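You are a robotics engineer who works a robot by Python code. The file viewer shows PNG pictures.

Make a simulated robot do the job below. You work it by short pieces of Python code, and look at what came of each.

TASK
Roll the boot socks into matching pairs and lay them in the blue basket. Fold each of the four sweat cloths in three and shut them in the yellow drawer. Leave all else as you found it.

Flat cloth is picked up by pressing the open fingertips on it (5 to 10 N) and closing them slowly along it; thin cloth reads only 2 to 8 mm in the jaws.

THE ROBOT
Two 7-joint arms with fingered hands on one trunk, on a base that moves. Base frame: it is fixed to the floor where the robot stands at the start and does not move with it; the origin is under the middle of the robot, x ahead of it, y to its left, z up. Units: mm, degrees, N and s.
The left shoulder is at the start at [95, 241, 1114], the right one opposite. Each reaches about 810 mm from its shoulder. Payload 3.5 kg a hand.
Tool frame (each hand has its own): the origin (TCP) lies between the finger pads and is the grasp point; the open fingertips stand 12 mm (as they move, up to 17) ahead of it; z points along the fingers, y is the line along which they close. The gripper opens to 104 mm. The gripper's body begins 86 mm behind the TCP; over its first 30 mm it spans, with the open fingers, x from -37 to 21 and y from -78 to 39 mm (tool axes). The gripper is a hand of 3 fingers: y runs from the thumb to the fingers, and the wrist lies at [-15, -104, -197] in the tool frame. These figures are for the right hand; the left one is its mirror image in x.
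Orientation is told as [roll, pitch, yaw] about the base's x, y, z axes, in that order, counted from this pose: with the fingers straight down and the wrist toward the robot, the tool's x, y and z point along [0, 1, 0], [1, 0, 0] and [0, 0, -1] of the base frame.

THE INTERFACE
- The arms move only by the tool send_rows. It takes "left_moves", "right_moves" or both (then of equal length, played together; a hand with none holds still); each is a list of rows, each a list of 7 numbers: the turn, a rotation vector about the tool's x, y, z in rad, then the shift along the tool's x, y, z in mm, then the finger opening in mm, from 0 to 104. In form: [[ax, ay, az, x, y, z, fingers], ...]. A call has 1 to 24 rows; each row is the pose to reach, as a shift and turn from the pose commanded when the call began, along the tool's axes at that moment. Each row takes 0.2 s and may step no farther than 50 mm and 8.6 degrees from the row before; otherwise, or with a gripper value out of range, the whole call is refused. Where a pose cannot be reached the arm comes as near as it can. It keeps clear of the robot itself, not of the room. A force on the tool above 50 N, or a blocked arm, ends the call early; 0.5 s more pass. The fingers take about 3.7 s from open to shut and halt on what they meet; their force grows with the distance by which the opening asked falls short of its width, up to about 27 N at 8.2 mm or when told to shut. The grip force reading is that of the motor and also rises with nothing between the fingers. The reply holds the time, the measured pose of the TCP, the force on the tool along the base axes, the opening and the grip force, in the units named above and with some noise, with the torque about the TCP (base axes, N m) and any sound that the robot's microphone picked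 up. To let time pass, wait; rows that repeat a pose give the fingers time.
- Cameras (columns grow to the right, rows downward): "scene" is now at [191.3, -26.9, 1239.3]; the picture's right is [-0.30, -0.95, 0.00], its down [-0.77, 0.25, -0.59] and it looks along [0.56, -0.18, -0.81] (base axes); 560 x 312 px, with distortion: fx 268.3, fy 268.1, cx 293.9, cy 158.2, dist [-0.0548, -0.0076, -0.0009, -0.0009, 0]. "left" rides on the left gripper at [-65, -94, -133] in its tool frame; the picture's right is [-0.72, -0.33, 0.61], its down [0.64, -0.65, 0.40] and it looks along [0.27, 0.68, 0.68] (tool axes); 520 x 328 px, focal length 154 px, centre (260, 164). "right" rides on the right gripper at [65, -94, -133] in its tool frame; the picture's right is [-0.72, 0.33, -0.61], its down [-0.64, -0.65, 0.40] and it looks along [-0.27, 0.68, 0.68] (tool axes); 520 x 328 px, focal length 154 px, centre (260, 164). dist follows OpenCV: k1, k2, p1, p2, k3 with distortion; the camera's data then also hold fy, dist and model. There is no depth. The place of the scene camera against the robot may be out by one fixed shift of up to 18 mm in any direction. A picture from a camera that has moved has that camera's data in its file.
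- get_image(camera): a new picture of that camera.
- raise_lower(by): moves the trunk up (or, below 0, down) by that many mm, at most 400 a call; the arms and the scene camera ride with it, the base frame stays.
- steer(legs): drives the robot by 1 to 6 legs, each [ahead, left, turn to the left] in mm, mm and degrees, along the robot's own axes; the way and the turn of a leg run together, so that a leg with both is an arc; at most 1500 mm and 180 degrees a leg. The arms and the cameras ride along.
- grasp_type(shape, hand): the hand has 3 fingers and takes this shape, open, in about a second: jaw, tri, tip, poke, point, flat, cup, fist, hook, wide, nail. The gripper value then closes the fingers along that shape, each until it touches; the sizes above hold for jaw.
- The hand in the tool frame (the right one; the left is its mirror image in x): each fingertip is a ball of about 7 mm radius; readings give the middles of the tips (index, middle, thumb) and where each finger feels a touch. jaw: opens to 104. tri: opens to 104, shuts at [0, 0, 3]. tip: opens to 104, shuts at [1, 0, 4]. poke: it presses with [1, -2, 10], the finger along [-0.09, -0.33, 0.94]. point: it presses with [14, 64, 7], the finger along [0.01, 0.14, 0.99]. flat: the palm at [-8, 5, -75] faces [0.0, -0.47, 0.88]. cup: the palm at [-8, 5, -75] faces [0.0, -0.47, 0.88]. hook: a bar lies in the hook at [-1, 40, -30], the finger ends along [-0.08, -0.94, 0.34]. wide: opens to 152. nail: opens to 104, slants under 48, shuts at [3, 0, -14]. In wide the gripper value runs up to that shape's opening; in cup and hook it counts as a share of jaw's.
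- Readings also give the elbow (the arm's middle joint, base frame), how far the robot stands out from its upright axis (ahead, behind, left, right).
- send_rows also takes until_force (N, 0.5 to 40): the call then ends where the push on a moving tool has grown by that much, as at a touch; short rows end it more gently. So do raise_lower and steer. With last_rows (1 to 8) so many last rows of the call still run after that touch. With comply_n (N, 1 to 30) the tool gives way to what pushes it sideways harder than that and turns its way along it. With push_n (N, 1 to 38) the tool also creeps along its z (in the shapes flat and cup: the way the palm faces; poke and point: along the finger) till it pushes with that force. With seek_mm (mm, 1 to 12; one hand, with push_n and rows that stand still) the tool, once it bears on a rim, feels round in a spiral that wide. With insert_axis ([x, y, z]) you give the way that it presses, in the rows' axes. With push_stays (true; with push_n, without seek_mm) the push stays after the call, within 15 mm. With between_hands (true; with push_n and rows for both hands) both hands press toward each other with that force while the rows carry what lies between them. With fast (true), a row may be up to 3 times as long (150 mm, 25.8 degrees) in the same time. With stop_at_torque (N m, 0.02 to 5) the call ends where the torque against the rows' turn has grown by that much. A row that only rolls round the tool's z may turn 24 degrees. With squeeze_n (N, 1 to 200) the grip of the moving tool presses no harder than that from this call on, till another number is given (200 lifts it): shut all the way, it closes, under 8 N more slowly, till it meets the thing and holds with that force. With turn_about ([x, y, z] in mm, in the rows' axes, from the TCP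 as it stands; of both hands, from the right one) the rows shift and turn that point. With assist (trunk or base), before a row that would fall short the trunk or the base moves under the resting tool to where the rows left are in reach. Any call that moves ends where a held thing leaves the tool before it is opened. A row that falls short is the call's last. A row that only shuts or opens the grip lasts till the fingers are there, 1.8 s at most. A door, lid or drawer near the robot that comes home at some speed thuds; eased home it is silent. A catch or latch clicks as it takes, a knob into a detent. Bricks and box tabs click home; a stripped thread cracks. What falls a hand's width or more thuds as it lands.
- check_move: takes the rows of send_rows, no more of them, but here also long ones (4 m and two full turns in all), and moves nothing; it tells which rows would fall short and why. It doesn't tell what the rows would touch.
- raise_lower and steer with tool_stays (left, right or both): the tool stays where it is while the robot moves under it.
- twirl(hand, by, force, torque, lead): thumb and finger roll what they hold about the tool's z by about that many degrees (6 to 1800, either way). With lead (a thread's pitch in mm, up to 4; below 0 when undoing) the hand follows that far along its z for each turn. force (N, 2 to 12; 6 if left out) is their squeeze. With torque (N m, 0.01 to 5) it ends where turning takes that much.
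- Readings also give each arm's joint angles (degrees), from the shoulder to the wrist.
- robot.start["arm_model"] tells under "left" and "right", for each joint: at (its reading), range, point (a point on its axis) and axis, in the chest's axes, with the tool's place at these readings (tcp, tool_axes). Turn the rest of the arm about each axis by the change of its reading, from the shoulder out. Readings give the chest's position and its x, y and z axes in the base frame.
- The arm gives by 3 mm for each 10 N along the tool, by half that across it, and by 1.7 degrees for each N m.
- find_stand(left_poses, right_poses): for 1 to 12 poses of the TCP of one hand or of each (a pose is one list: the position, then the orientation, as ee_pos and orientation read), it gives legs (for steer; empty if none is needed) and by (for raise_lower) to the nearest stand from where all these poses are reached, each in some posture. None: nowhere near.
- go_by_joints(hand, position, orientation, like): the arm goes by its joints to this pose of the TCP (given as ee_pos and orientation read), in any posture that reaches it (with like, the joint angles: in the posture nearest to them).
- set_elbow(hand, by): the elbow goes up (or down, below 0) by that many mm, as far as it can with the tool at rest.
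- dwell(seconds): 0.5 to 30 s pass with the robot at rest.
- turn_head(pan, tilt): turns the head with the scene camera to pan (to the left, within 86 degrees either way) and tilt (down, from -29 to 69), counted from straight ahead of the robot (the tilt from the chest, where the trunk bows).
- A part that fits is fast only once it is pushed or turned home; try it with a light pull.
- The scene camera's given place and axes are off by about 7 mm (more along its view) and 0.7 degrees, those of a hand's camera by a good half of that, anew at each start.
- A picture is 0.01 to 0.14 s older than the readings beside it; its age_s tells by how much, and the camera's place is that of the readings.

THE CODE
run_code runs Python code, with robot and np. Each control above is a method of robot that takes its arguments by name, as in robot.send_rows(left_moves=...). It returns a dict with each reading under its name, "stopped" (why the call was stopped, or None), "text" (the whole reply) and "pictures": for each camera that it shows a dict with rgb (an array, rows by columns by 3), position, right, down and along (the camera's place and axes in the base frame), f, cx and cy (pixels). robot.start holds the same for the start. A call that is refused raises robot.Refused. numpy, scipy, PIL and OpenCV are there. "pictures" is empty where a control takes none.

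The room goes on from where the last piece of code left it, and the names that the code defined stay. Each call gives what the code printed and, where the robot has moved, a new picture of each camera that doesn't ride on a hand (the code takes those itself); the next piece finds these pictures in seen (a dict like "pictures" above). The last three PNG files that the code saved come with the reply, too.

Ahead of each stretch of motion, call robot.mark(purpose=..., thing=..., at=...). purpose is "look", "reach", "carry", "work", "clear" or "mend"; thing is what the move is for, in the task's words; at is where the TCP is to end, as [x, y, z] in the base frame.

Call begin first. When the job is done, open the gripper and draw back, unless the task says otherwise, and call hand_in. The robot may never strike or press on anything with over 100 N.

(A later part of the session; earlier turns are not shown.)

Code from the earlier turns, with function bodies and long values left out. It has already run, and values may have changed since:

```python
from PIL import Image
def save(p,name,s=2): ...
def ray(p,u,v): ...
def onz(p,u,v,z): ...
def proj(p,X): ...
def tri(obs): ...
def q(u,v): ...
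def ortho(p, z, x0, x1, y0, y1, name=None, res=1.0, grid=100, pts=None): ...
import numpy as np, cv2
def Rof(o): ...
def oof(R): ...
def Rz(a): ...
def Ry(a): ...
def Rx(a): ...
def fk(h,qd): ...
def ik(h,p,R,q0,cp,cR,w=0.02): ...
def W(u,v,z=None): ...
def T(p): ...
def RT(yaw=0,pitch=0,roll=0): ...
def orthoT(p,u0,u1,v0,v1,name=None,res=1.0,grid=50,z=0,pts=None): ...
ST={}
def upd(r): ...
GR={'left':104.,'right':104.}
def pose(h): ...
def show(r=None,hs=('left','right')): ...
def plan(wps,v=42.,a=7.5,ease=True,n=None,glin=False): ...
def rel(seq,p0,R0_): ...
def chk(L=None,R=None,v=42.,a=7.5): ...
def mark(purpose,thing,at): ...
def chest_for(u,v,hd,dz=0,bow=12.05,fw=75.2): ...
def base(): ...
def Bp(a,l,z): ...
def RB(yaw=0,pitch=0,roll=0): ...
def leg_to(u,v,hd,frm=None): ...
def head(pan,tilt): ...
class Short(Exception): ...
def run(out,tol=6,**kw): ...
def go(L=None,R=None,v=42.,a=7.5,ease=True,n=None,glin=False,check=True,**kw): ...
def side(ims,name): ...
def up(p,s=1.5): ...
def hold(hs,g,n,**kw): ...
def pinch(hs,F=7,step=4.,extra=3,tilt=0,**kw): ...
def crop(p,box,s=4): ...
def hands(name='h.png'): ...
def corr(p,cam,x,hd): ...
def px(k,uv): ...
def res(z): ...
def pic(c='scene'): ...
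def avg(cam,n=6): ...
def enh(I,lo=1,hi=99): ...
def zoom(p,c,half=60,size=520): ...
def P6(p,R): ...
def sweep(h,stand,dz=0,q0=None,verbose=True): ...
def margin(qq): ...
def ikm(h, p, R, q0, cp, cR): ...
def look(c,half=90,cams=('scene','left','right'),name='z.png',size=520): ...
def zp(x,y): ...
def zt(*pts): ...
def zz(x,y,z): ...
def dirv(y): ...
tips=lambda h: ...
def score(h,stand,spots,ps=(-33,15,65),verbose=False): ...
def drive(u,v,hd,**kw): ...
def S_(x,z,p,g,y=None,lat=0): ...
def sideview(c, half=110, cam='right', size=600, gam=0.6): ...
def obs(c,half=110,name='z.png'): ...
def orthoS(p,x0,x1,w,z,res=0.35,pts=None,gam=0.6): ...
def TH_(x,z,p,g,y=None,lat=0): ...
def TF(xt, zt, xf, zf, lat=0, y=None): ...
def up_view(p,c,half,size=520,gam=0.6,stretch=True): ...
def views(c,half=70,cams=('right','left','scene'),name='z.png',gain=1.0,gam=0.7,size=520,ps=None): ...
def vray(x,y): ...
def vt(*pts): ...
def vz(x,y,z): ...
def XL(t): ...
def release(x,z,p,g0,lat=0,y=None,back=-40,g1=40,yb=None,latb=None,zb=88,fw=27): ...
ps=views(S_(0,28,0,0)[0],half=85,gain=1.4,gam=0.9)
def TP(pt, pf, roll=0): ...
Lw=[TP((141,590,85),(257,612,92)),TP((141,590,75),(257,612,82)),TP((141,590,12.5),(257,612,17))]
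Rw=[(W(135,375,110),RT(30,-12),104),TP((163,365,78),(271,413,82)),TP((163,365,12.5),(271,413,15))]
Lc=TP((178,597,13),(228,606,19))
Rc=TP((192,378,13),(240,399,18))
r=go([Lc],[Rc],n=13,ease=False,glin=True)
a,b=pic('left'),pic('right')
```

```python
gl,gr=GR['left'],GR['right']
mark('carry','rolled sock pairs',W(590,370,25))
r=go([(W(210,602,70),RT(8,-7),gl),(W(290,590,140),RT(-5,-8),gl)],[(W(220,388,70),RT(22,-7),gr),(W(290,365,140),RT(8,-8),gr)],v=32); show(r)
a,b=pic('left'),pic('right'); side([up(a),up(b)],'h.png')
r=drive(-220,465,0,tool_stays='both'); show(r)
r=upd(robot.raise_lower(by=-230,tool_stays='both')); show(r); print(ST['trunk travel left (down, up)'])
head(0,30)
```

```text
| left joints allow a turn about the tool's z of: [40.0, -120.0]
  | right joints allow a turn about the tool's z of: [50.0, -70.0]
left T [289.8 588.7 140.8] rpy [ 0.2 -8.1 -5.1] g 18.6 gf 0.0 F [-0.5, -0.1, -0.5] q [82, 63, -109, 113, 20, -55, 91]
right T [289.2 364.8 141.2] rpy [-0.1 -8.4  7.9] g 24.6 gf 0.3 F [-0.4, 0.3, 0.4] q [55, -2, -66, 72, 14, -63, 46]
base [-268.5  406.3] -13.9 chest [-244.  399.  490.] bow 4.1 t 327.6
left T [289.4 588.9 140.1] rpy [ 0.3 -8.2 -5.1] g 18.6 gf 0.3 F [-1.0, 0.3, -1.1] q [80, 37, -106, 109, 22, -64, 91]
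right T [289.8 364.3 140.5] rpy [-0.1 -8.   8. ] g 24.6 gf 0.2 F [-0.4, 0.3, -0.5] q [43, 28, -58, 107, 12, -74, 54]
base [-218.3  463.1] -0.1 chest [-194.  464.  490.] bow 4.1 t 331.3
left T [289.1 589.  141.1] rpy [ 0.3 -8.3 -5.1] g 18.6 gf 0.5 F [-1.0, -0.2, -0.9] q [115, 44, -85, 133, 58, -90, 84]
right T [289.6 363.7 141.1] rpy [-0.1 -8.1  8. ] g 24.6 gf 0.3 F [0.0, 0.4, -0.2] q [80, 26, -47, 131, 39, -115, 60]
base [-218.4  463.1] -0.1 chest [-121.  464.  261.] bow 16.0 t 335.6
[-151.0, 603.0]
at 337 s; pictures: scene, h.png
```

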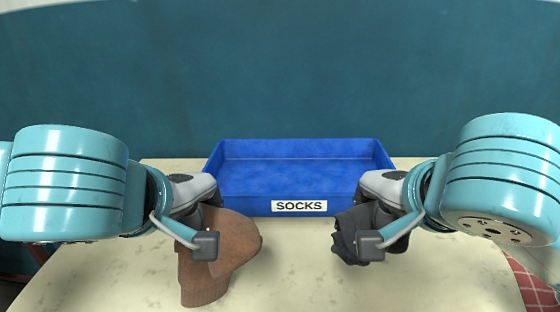

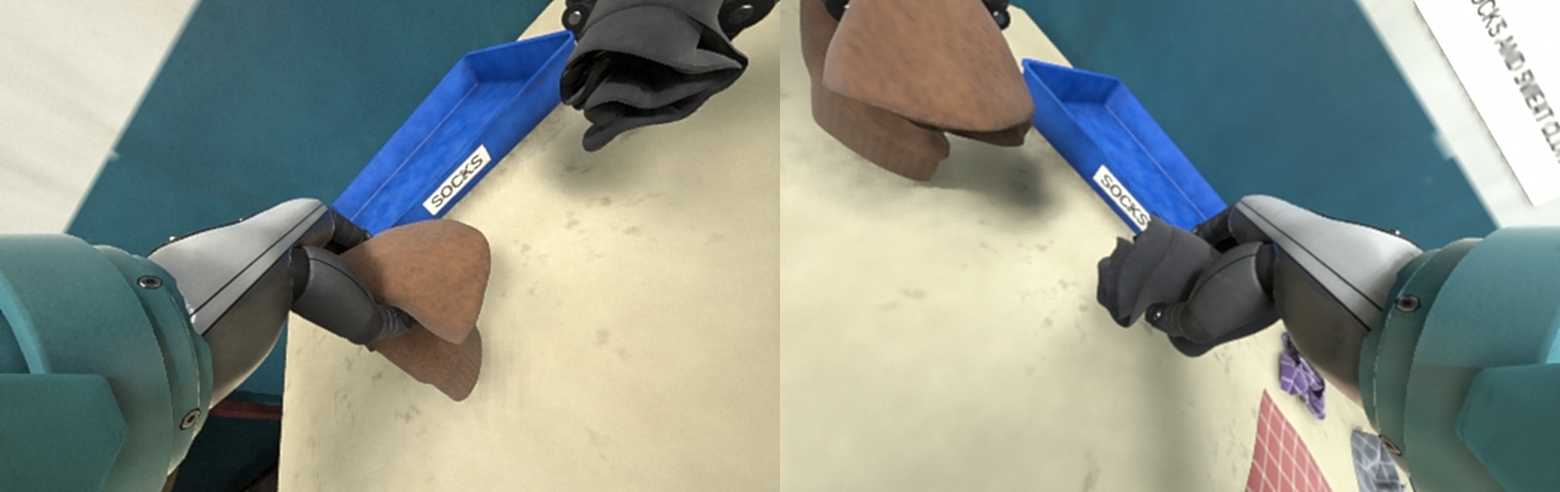

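```python
Lw=[(W(400,580,178),RT(-5,-14),gl),(W(560,568,170),RT(-8,-26),gl),(W(636,565,100),RT(-8,-30),gl),(W(622,565,60),RT(-8,-22),gl),(W(590,568,28),RT(-8,-12),gl)]
Rw=[(W(400,360,160),RT(8,-12),gr),(W(550,355,150),RT(8,-20),gr),(W(605,352,90),RT(8,-20),gr),(W(600,352,55),RT(8,-15),gr),(W(590,352,25),RT(8,-10),gr)]
r=go(Lw,Rw,v=[38,38,30,16,14]); show(r)
a,b=pic('left'),pic('right'); side([up(a),up(b)],'h.png')
```

```text
| left joints allow a turn about the tool's z of: [10.0, -30.0]
  | right joints allow a turn about the tool's z of: [30.0, -20.0]
left T [590.  568.1  27.2] rpy [  0.  -11.8  -8.1] g 18.6 gf 0.4 F [-0.3, -1.0, 0.1] q [99, 9, -85, 41, 57, -44, 35]
right T [590.  352.8  25.1] rpy [  0.2 -10.1   8. ] g 24.6 gf 0.6 F [-0.4, 0.3, 0.0] q [90, 5, -54, 37, 37, -52, 22]
base [-218.3  463.1] -0.1 chest [-121.  464.  260.] bow 16.1 t 341.3
at 341 s; pictures: scene, h.png
```

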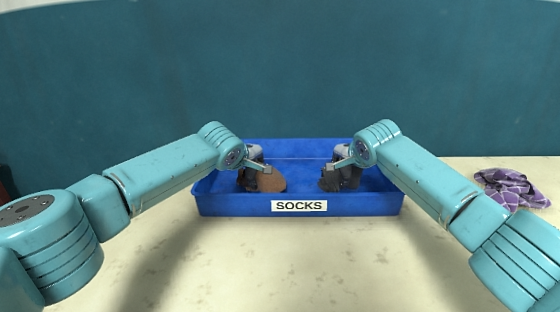

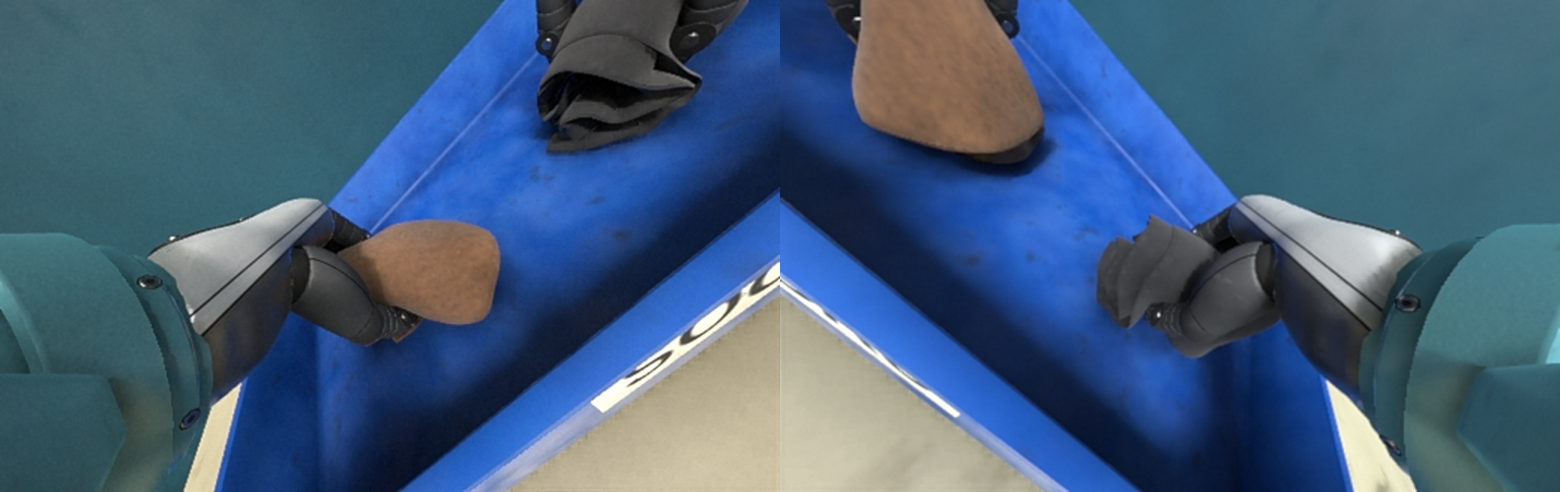

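```python
mark('clear','rolled sock pairs',W(480,340,170))
r=go([(W(590,568,27),RT(-8,-10),96)],[(W(590,352,25),RT(8,-10),96)],n=12,ease=False,glin=True,check=False)
r=go([(W(585,568,100),RT(-8,-12),96),(W(540,575,150),RT(-8,-12),96)],[(W(585,352,100),RT(8,-12),96),(W(540,345,150),RT(8,-12),96)],v=30); show(r)
a,b,c=avg('left'),avg('right'),avg('scene')
g=lambda I:Image.fromarray((255*(np.asarray(I)/255.)**0.7).astype(np.uint8))
side([g(up_view(a,W(590,352,30),80,400,1)[0]),g(up_view(b,W(590,352,30),80,400,1)[0]),g(up_view(a,W(590,565,30),80,400,1)[0]),g(up_view(b,W(590,565,30),80,400,1)[0])],'z.png')
side([up(a),up(b)],'h.png')
```

```text
| left joints allow a turn about the tool's z of: [50.0, -60.0]
  | right joints allow a turn about the tool's z of: [70.0, -60.0]
left T [540.6 574.4 150. ] rpy [  0.1 -11.7  -7.7] g 96.3 gf 0.2 F [-0.6, 0.2, 0.2] q [112, 21, -86, 67, 60, -60, 45]
right T [539.6 344.6 148. ] rpy [  0.  -12.1   7.9] g 95.4 gf 0.1 F [-0.2, 0.4, -0.1] q [94, 17, -53, 68, 39, -73, 32]
base [-218.3  463.1] -0.1 chest [-121.  463.  260.] bow 16.1 t 347.2
at 347 s; pictures: scene, z.png, h.png
```

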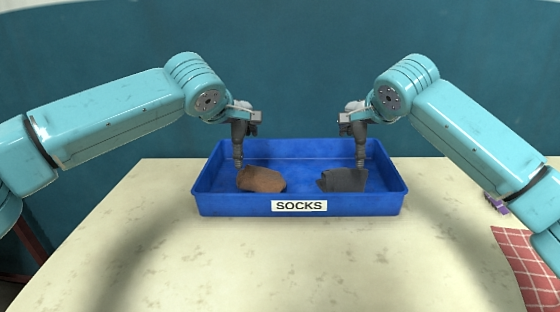

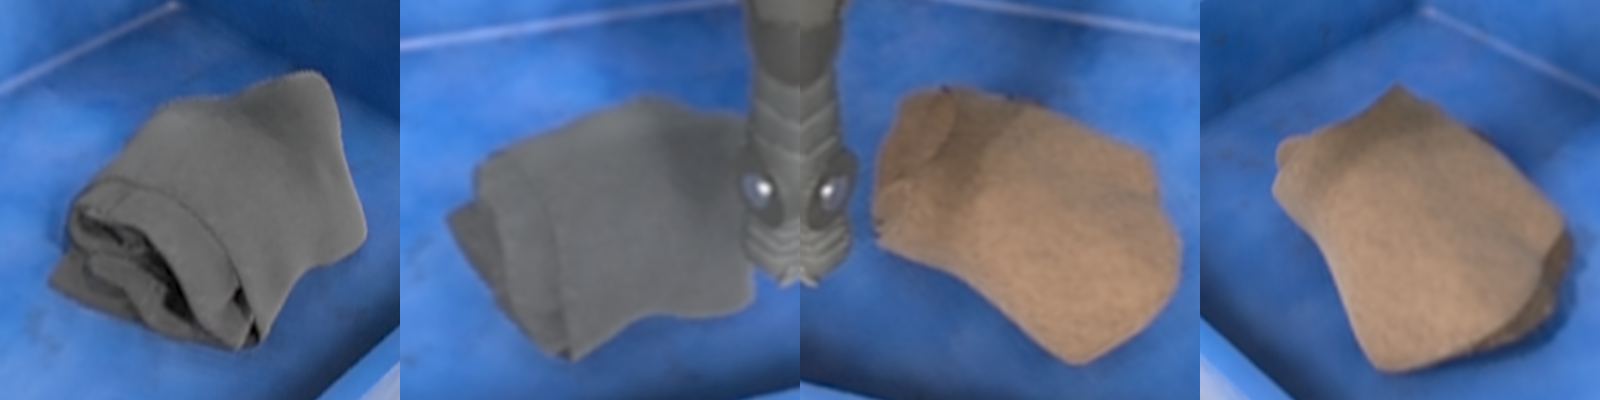

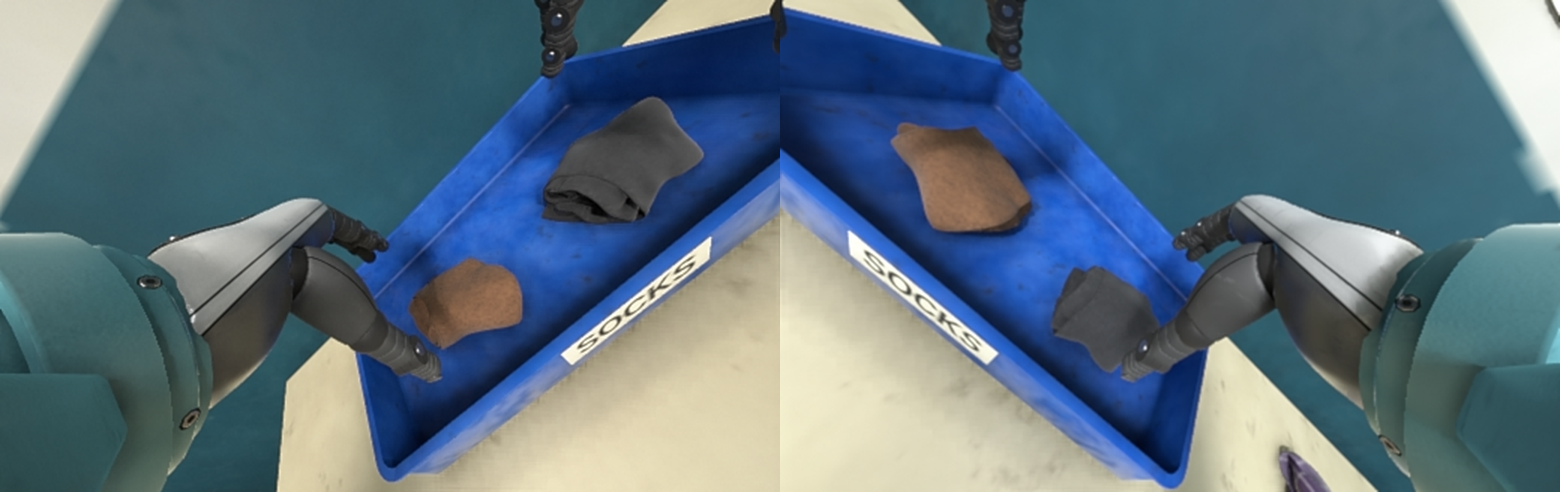

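```python
r=go([(W(420,690,150),RT(-20,-8),30),(W(300,790,110),RT(-35,0),30)],[(W(420,235,150),RT(20,-8),30),(W(300,135,110),RT(35,0),30)]); show(r)
mark('reach','red sweat cloth',W(200,-380,220))
r=upd(robot.raise_lower(by=130)); show(r)
r=drive(-330,-60,0); show(r)
head(0,48)
c=avg('scene'); save(c,'a1.png',2.5); orthoT(c,-60,760,-620,420,'o1.png',z=5,res=0.8)
```

```text
| left joints allow a turn about the tool's z of: [170.0, -180.0]
  | right joints allow a turn about the tool's z of: [180.0, -170.0]
left T [299.9 790.3 109.9] rpy [  0.1  -0.5 -35. ] g 29.1 gf 0.1 F [-1.2, -0.7, -0.3] q [105, 80, -79, 114, 94, -62, 0]
right T [300.4 134.7 109. ] rpy [ 0.  -0.3 35.1] g 28.2 gf 0.1 F [-0.2, 0.3, 0.0] q [66, 73, -34, 114, 88, -73, -1]
base [-218.3  463.1] -0.1 chest [-121.  464.  261.] bow 16.0 t 349.5
left T [301.  790.7 238.6] rpy [ -0.1   0.1 -35.1] g 29.7 gf 0.1 F [-0.5, 0.0, 0.4] q [70, 66, -45, 102, 86, -74, -4]
right T [301.1 135.  238.3] rpy [ 0.2 -0.1 35.1] g 28.2 gf 0.0 F [-0.2, 0.0, 0.2] q [59, 60, -28, 102, 80, -83, -6]
base [-218.2  463. ] -0.1 chest [-168.  464.  391.] bow 8.2 t 351.6
left T [188.4 270.4 239.8] rpy [  0.    0.1 -35. ] g 29.7 gf 0.1 F [-0.1, -0.7, -0.1] q [71, 66, -45, 103, 86, -74, -4]
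right T [ 188.7 -385.   238.9] rpy [ 0.1 -0.2 35.1] g 28.2 gf 0.0 F [-0.2, 0.7, 0.0] q [59, 60, -28, 102, 80, -83, -6]
base [-330.6  -57.9] 0.0 chest [-281.  -56.  391.] bow 8.2 t 355.0
at 356 s; pictures: scene, a1.png, o1.png
```

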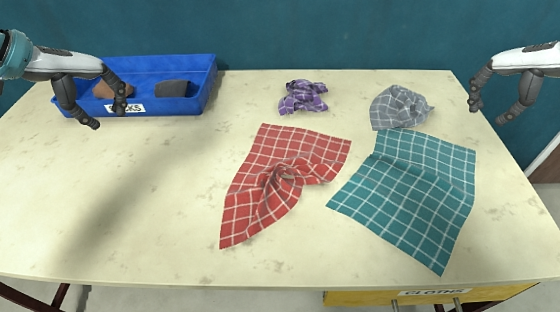

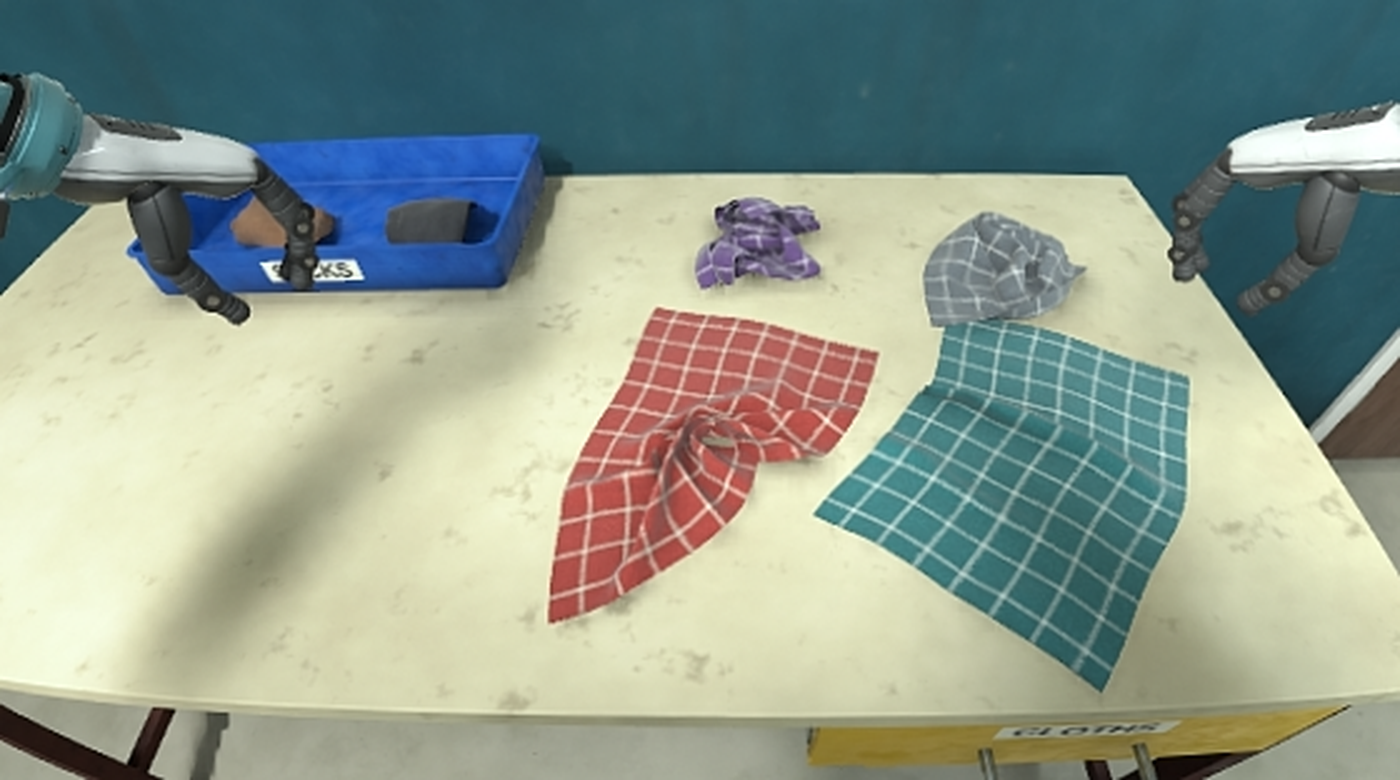

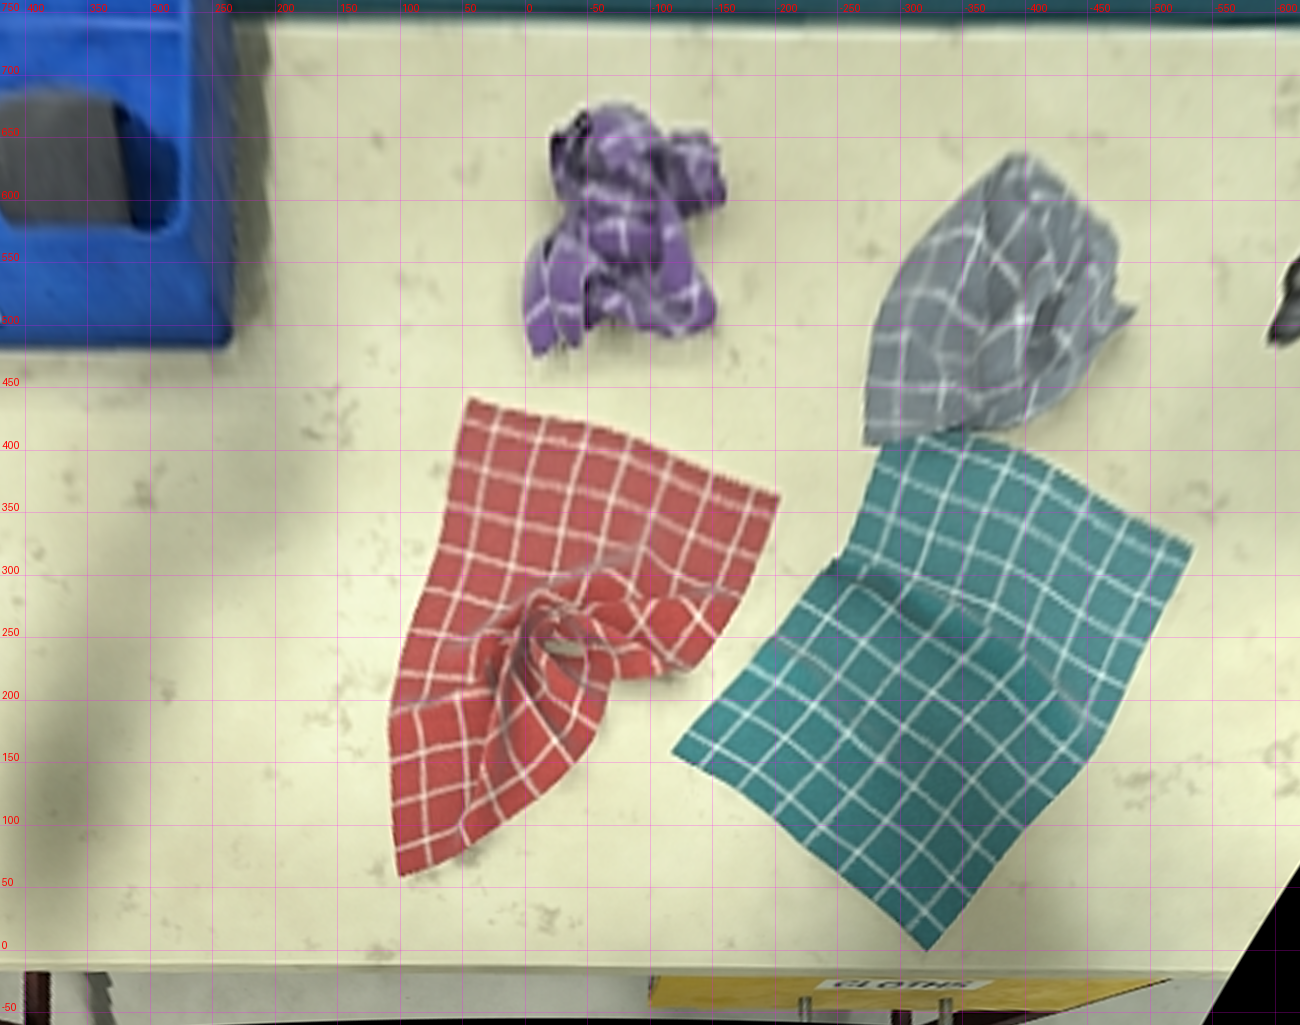

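```python
def CP(c,y,z,g=28,inset=7,p=-2,thumb_out=True):
    # pose with the thumb (or the fingers) standing `inset` inside the point c, closing along yaw y
    d=dirv(y); t=np.array(c,float)+(d*(inset+g/2+8) if thumb_out else -d*(inset+g/2+7))
    return (W(*t,z),RT(y,p),g)
def pinch2(hs,F=7,shift=1,press=3,n=None):
    # press, then close; shift=+1 keeps the fingers still, -1 the thumb, 0 closes evenly
    g={h:GR[h] for h in hs}
    hold(hs,g,press,push_n=F)
    n=n or int(np.ceil(max(g.values())/4.2)); args={}
    for h in hs:
        s=shift[h] if isinstance(shift,dict) else shift
        args[h+'_moves']=[[0,0,0,0,float(s*(g[h]/2-2)*min(1,(i+1)/n)),0,float(g[h]*max(0,1-(i+1)/n))] for i in range(n+2)]
    r=upd(robot.send_rows(**args,push_n=F))
    for h in hs: GR[h]=0.
    return r
mark('reach','teal sweat cloth',W(30,-318,18))
r=drive(-340,-290,0); head(0,52)
c=avg('scene'); orthoT(c,-60,460,-620,-50,'o1.png',z=5,res=0.6)
show(r)
```

```text
left T [178.4  37.8 239.6] rpy [  0.    0.1 -35. ] g 29.7 gf 0.0 F [-0.4, 0.5, -0.7] q [71, 66, -45, 103, 86, -74, -4]
right T [ 178.8 -617.6  239.1] rpy [ 0.1 -0.2 35.1] g 28.2 gf 0.1 F [-0.3, 0.1, 0.0] q [59, 60, -28, 102, 80, -83, -6]
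base [-343.  -291.3] -0.4 chest [-291. -289.  391.] bow 8.2 t 359.3
at 359 s; pictures: scene, o1.png
```

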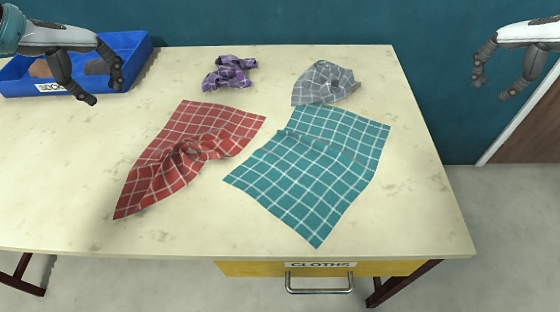

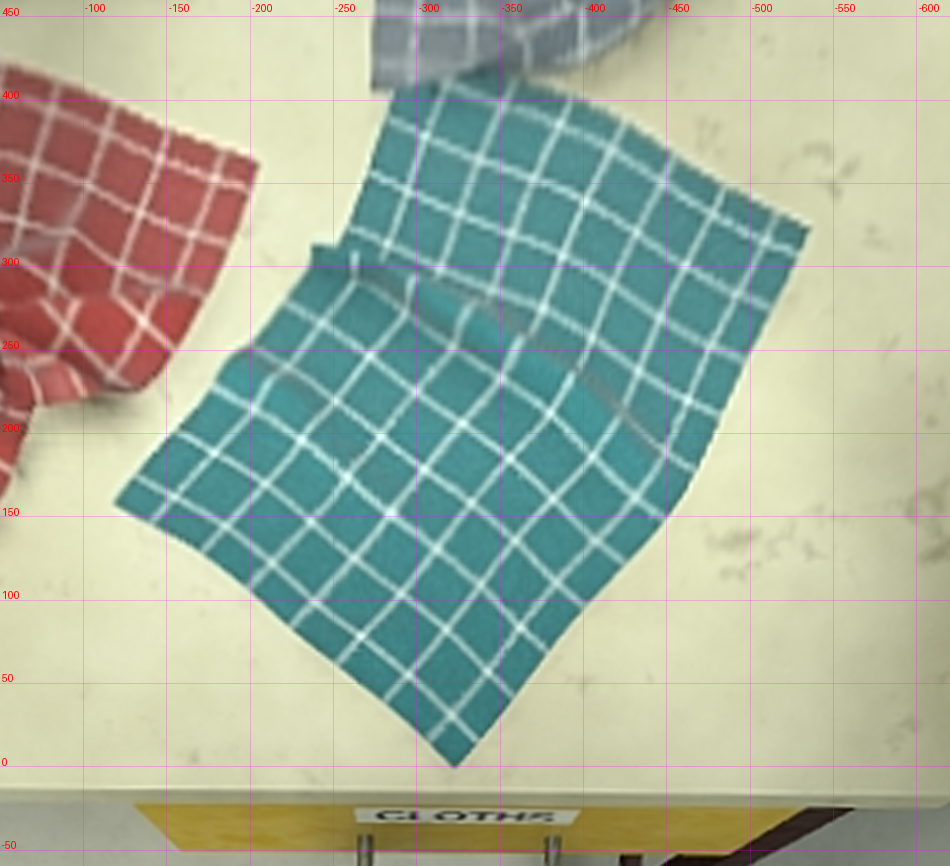

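```python
cl,cr=(157,-118),(0,-323)
Lw=[CP(cl,-70,110,inset=-10),CP(cl,-82,45,inset=9),CP(cl,-82,18,inset=9)]
Rw=[(W(80,-440,110),RT(20,-2),28),CP(cr,7,45,inset=9),CP(cr,7,18,inset=9)]
r=go(Lw,Rw,v=[42,32,16]); 
mark('work','teal sweat cloth',Rw[-1][0])
r=pinch2(['left','right']); show(r)
def lift(hs,dz,**kw):
    return go(**{h[0].upper():[(pose(h)[0]+[0,0,dz],pose(h)[1],GR[h])] for h in hs},**kw)
r=lift(['left','right'],28,v=16); show(r)
hands()
```

```text
STOPPED: stopped in row 9 (left hand): the held thing left the tool; the commanded pose is now the measured one
  | left_mean force: [0.97, 2.12, 8.83]
  | right_mean force: [-1.8, 0.02, 7.48]
  | left joints allow a turn about the tool's z of: [120.0, -140.0]
  | right joints allow a turn about the tool's z of: [40.0, -260.0]
  | stopped in row 9 (left hand): the held thing left the tool; the commanded pose is now the measured one
left T [ 163.5 -160.9   15. ] rpy [  0.2  -2.4 -82. ] g 0.0 gf 0.0 F [-0.4, 0.4, 5.1] q [56, 36, -59, 84, 86, -62, -51]
right T [  43.1 -317.2   14.3] rpy [ 0.4 -2.7  7.2] g 6.0 gf 27.2 F [-0.7, -0.1, 4.0] q [34, 20, -68, 123, -4, -95, 63]
base [-343.  -291.3] -0.4 chest [-291. -289.  390.] bow 8.2 t 365.2
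  | left joints allow a turn about the tool's z of: [130.0, -130.0]
  | right joints allow a turn about the tool's z of: [40.0, -260.0]
left T [ 163.4 -160.8   40.8] rpy [  0.2  -2.3 -82. ] g 0.0 gf 15.7 F [-0.4, 0.1, -0.3] q [58, 37, -58, 88, 87, -64, -47]
right T [  42.9 -316.8   41.1] rpy [ 0.3 -2.4  7.2] g 1.2 gf 27.5 F [-0.5, 0.4, 0.1] q [35, 18, -66, 126, -2, -100, 61]
base [-343.  -291.3] -0.4 chest [-290. -289.  390.] bow 8.2 t 366.8
at 367 s; pictures: scene, h.png
```

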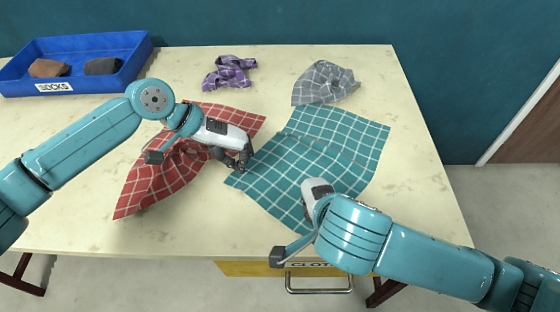

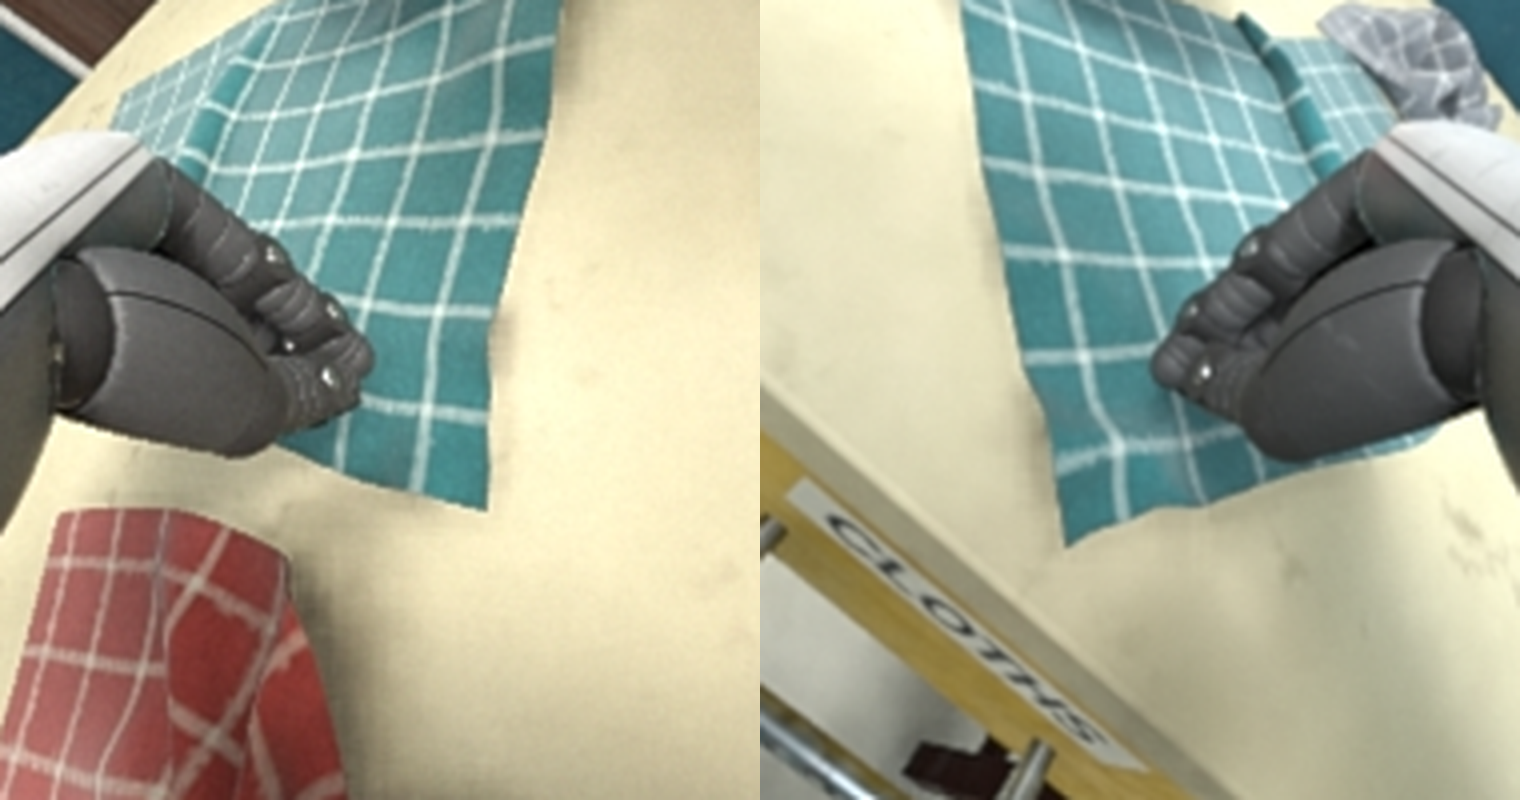

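```python
mark('mend','teal sweat cloth',CP(cr,7,18,g=54,inset=10)[0])
r=go([CP(cl,-82,34,g=54,inset=10)],[CP(cr,7,34,g=54,inset=10)],n=9,ease=False)
r=go([CP(cl,-82,18,g=54,inset=10)],[CP(cr,7,18,g=54,inset=10)],n=2,ease=False)
r=hold(['left','right'],54,4,push_n=8); show(r); print(ST['left_fingertips'],ST['right_fingertips'])
hands('h0.png')
r=pinch2(['left','right'],F=8,shift=0,press=1); show(r); print(ST['left_fingertips'],ST['right_fingertips'])
hands()
```

```text
| left_mean force: [-0.81, 0.35, 5.84]
  | left_touch: [-, -, [-3.6, -40.2, 10.9]]
  | right_mean force: [-0.3, 0.18, 7.3]
  | left joints allow a turn about the tool's z of: [120.0, -140.0]
  | right joints allow a turn about the tool's z of: [40.0, -260.0]
left T [ 163.6 -163.7   15. ] rpy [  0.   -1.6 -81.9] g 54.6 gf 0.2 F [-1.5, 0.8, 8.5] q [56, 35, -59, 84, 85, -62, -50]
right T [  44.7 -317.    16.7] rpy [ 0.1 -1.8  6.8] g 54.0 gf 0.0 F [0.1, 0.3, 9.9] q [34, 19, -66, 122, -3, -96, 62]
base [-343.  -291.3] -0.4 chest [-292. -289.  390.] bow 8.1 t 371.6
[[-5.5, 34.1, 4.2], [11.2, 34.3, 4.5], [0.3, -35.8, 3.5]] [[5.5, 33.3, 4.8], [-10.9, 33.1, 3.5], [-0.7, -35.1, 3.6]]
STOPPED: stopped in row 6 (right hand): the held thing left the tool; the commanded pose is now the measured one
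  | left_mean force: [-0.6, -0.76, 7.47]
  | left_touch: [-, -, [-4.1, -28.0, 12.3]]
  | right_mean force: [0.3, 0.32, 7.68]
  | left joints allow a turn about the tool's z of: [120.0, -140.0]
  | right joints allow a turn about the tool's z of: [40.0, -260.0]
  | stopped in row 6 (right hand): the held thing left the tool; the commanded pose is now the measured one
left T [ 165.1 -166.5   15.4] rpy [  0.1  -2.4 -82. ] g 32.4 gf 0.1 F [-0.8, -1.2, 3.6] q [56, 35, -59, 84, 86, -62, -50]
right T [  45.1 -317.2   16.6] rpy [ 0.  -2.1  6.7] g 28.8 gf 0.0 F [1.1, 0.7, 5.0] q [33, 19, -66, 123, -4, -96, 62]
base [-343.  -291.3] -0.4 chest [-291. -289.  390.] bow 8.2 t 376.6
[[-6.5, 22.4, 4.4], [11.1, 22.0, 4.1], [-0.1, -26.0, 2.9]] [[6.2, 21.0, 4.0], [-11.4, 21.7, 3.1], [-0.1, -23.4, 3.1]]
at 377 s; pictures: scene, h0.png, h.png
```

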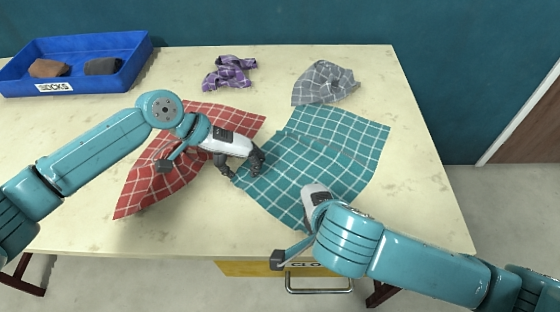

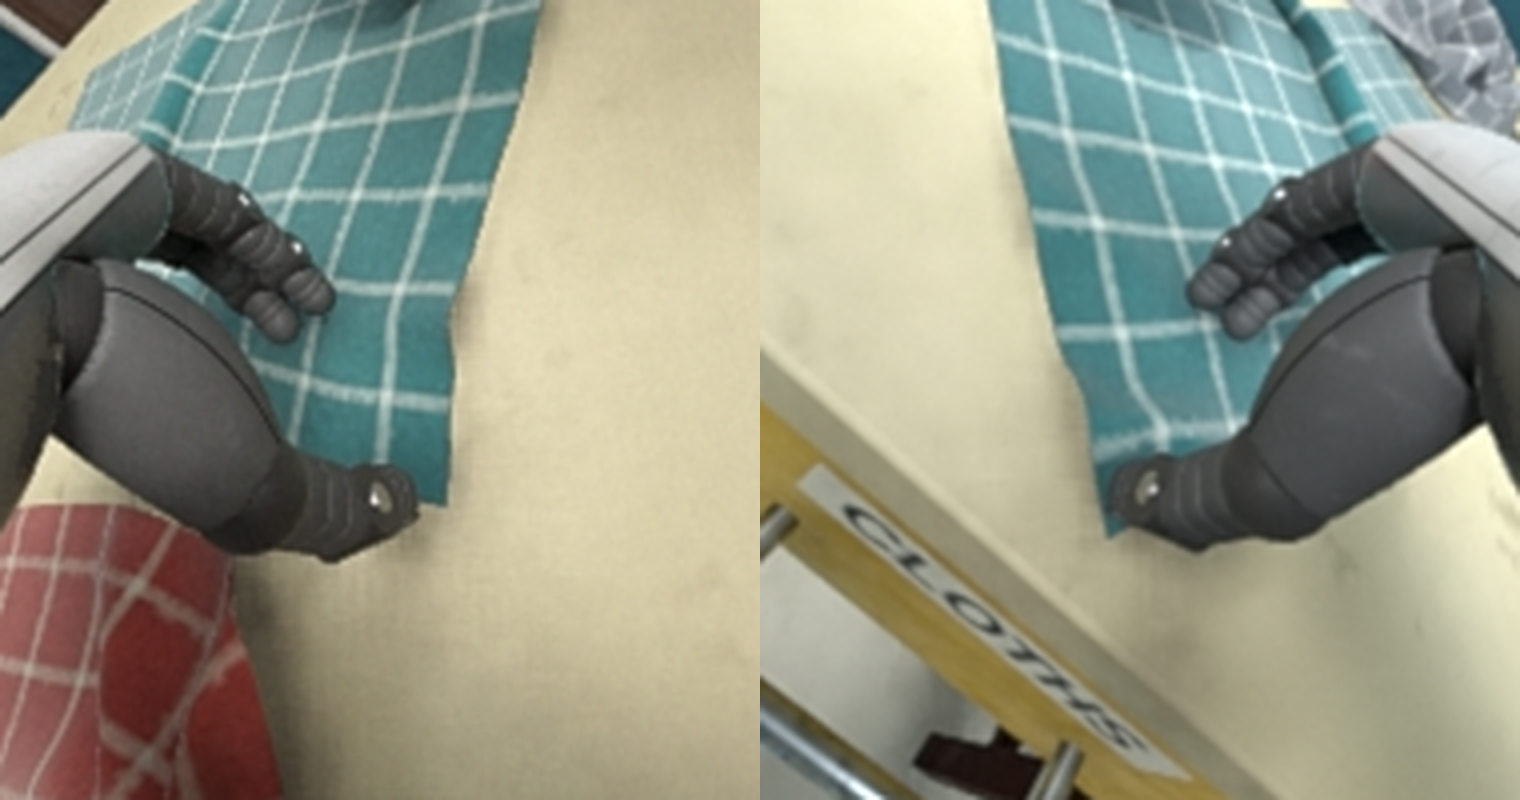

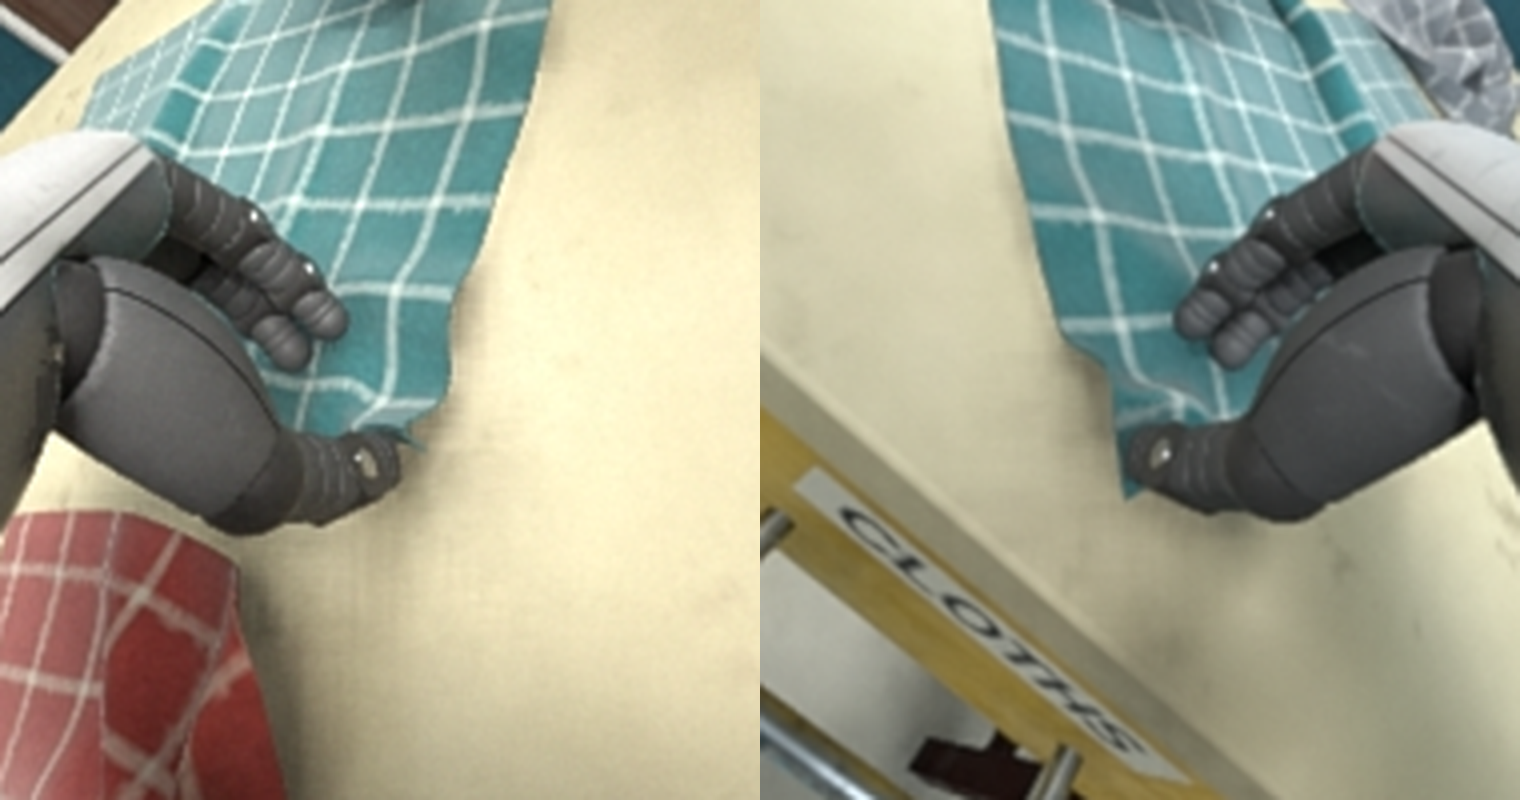

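```python
def close_on(hs,F=8,step=4.2,tries=4):
    for k in range(tries):
        g={h:ST[h+'_gripper_width'] for h in hs}
        n=max(1,int(np.ceil(max(g.values())/step)))
        args={h+'_moves':[[0,0,0,0,0,0,float(max(0,g[h]*(1-(i+1)/n)))] for i in range(n+2)] for h in hs}
        r=upd(robot.send_rows(**args,push_n=F))
        for h in hs: GR[h]=0.
        if not r['stopped']: break
        print('  (',r['stopped'][:60],[ST[h+'_gripper_width'] for h in hs],')')
        if 'held thing' not in r['stopped']: break
    return r
r=close_on(['left','right']); show(r)
hands('h0.png')
r=lift(['left','right'],25,v=16); show(r)
hands()
```

```text
( stopped in row 10 (left hand): the held thing left the tool; [0.0, 4.8] )
  | left_mean force: [-1.48, -0.57, 8.46]
  | right_mean force: [-0.64, -1.26, 8.87]
  | left joints allow a turn about the tool's z of: [120.0, -140.0]
  | right joints allow a turn about the tool's z of: [40.0, -260.0]
left T [ 165.4 -167.6   13.8] rpy [  0.1  -2.8 -82. ] g 0.0 gf 26.9 F [-1.4, -0.7, 7.5] q [56, 35, -58, 83, 86, -62, -51]
right T [  46.8 -316.8   15.3] rpy [ 0.3 -2.6  6.7] g 0.6 gf 27.3 F [-0.8, -0.9, 8.2] q [33, 19, -66, 122, -4, -95, 62]
base [-343.  -291.3] -0.4 chest [-291. -289.  390.] bow 8.2 t 382.4
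  | left joints allow a turn about the tool's z of: [130.0, -130.0]
  | right joints allow a turn about the tool's z of: [40.0, -260.0]
left T [ 165.  -167.1   35.1] rpy [  0.1  -2.5 -82. ] g 0.0 gf 3.1 F [-0.1, 0.7, -0.6] q [57, 36, -58, 86, 86, -64, -48]
right T [  46.7 -317.2   37.1] rpy [ 0.2 -2.4  6.7] g 0.6 gf 27.0 F [-0.3, 0.4, -0.5] q [34, 18, -65, 125, -2, -99, 60]
base [-343.  -291.3] -0.4 chest [-290. -289.  390.] bow 8.2 t 385.5
at 386 s; pictures: scene, h0.png, h.png
```

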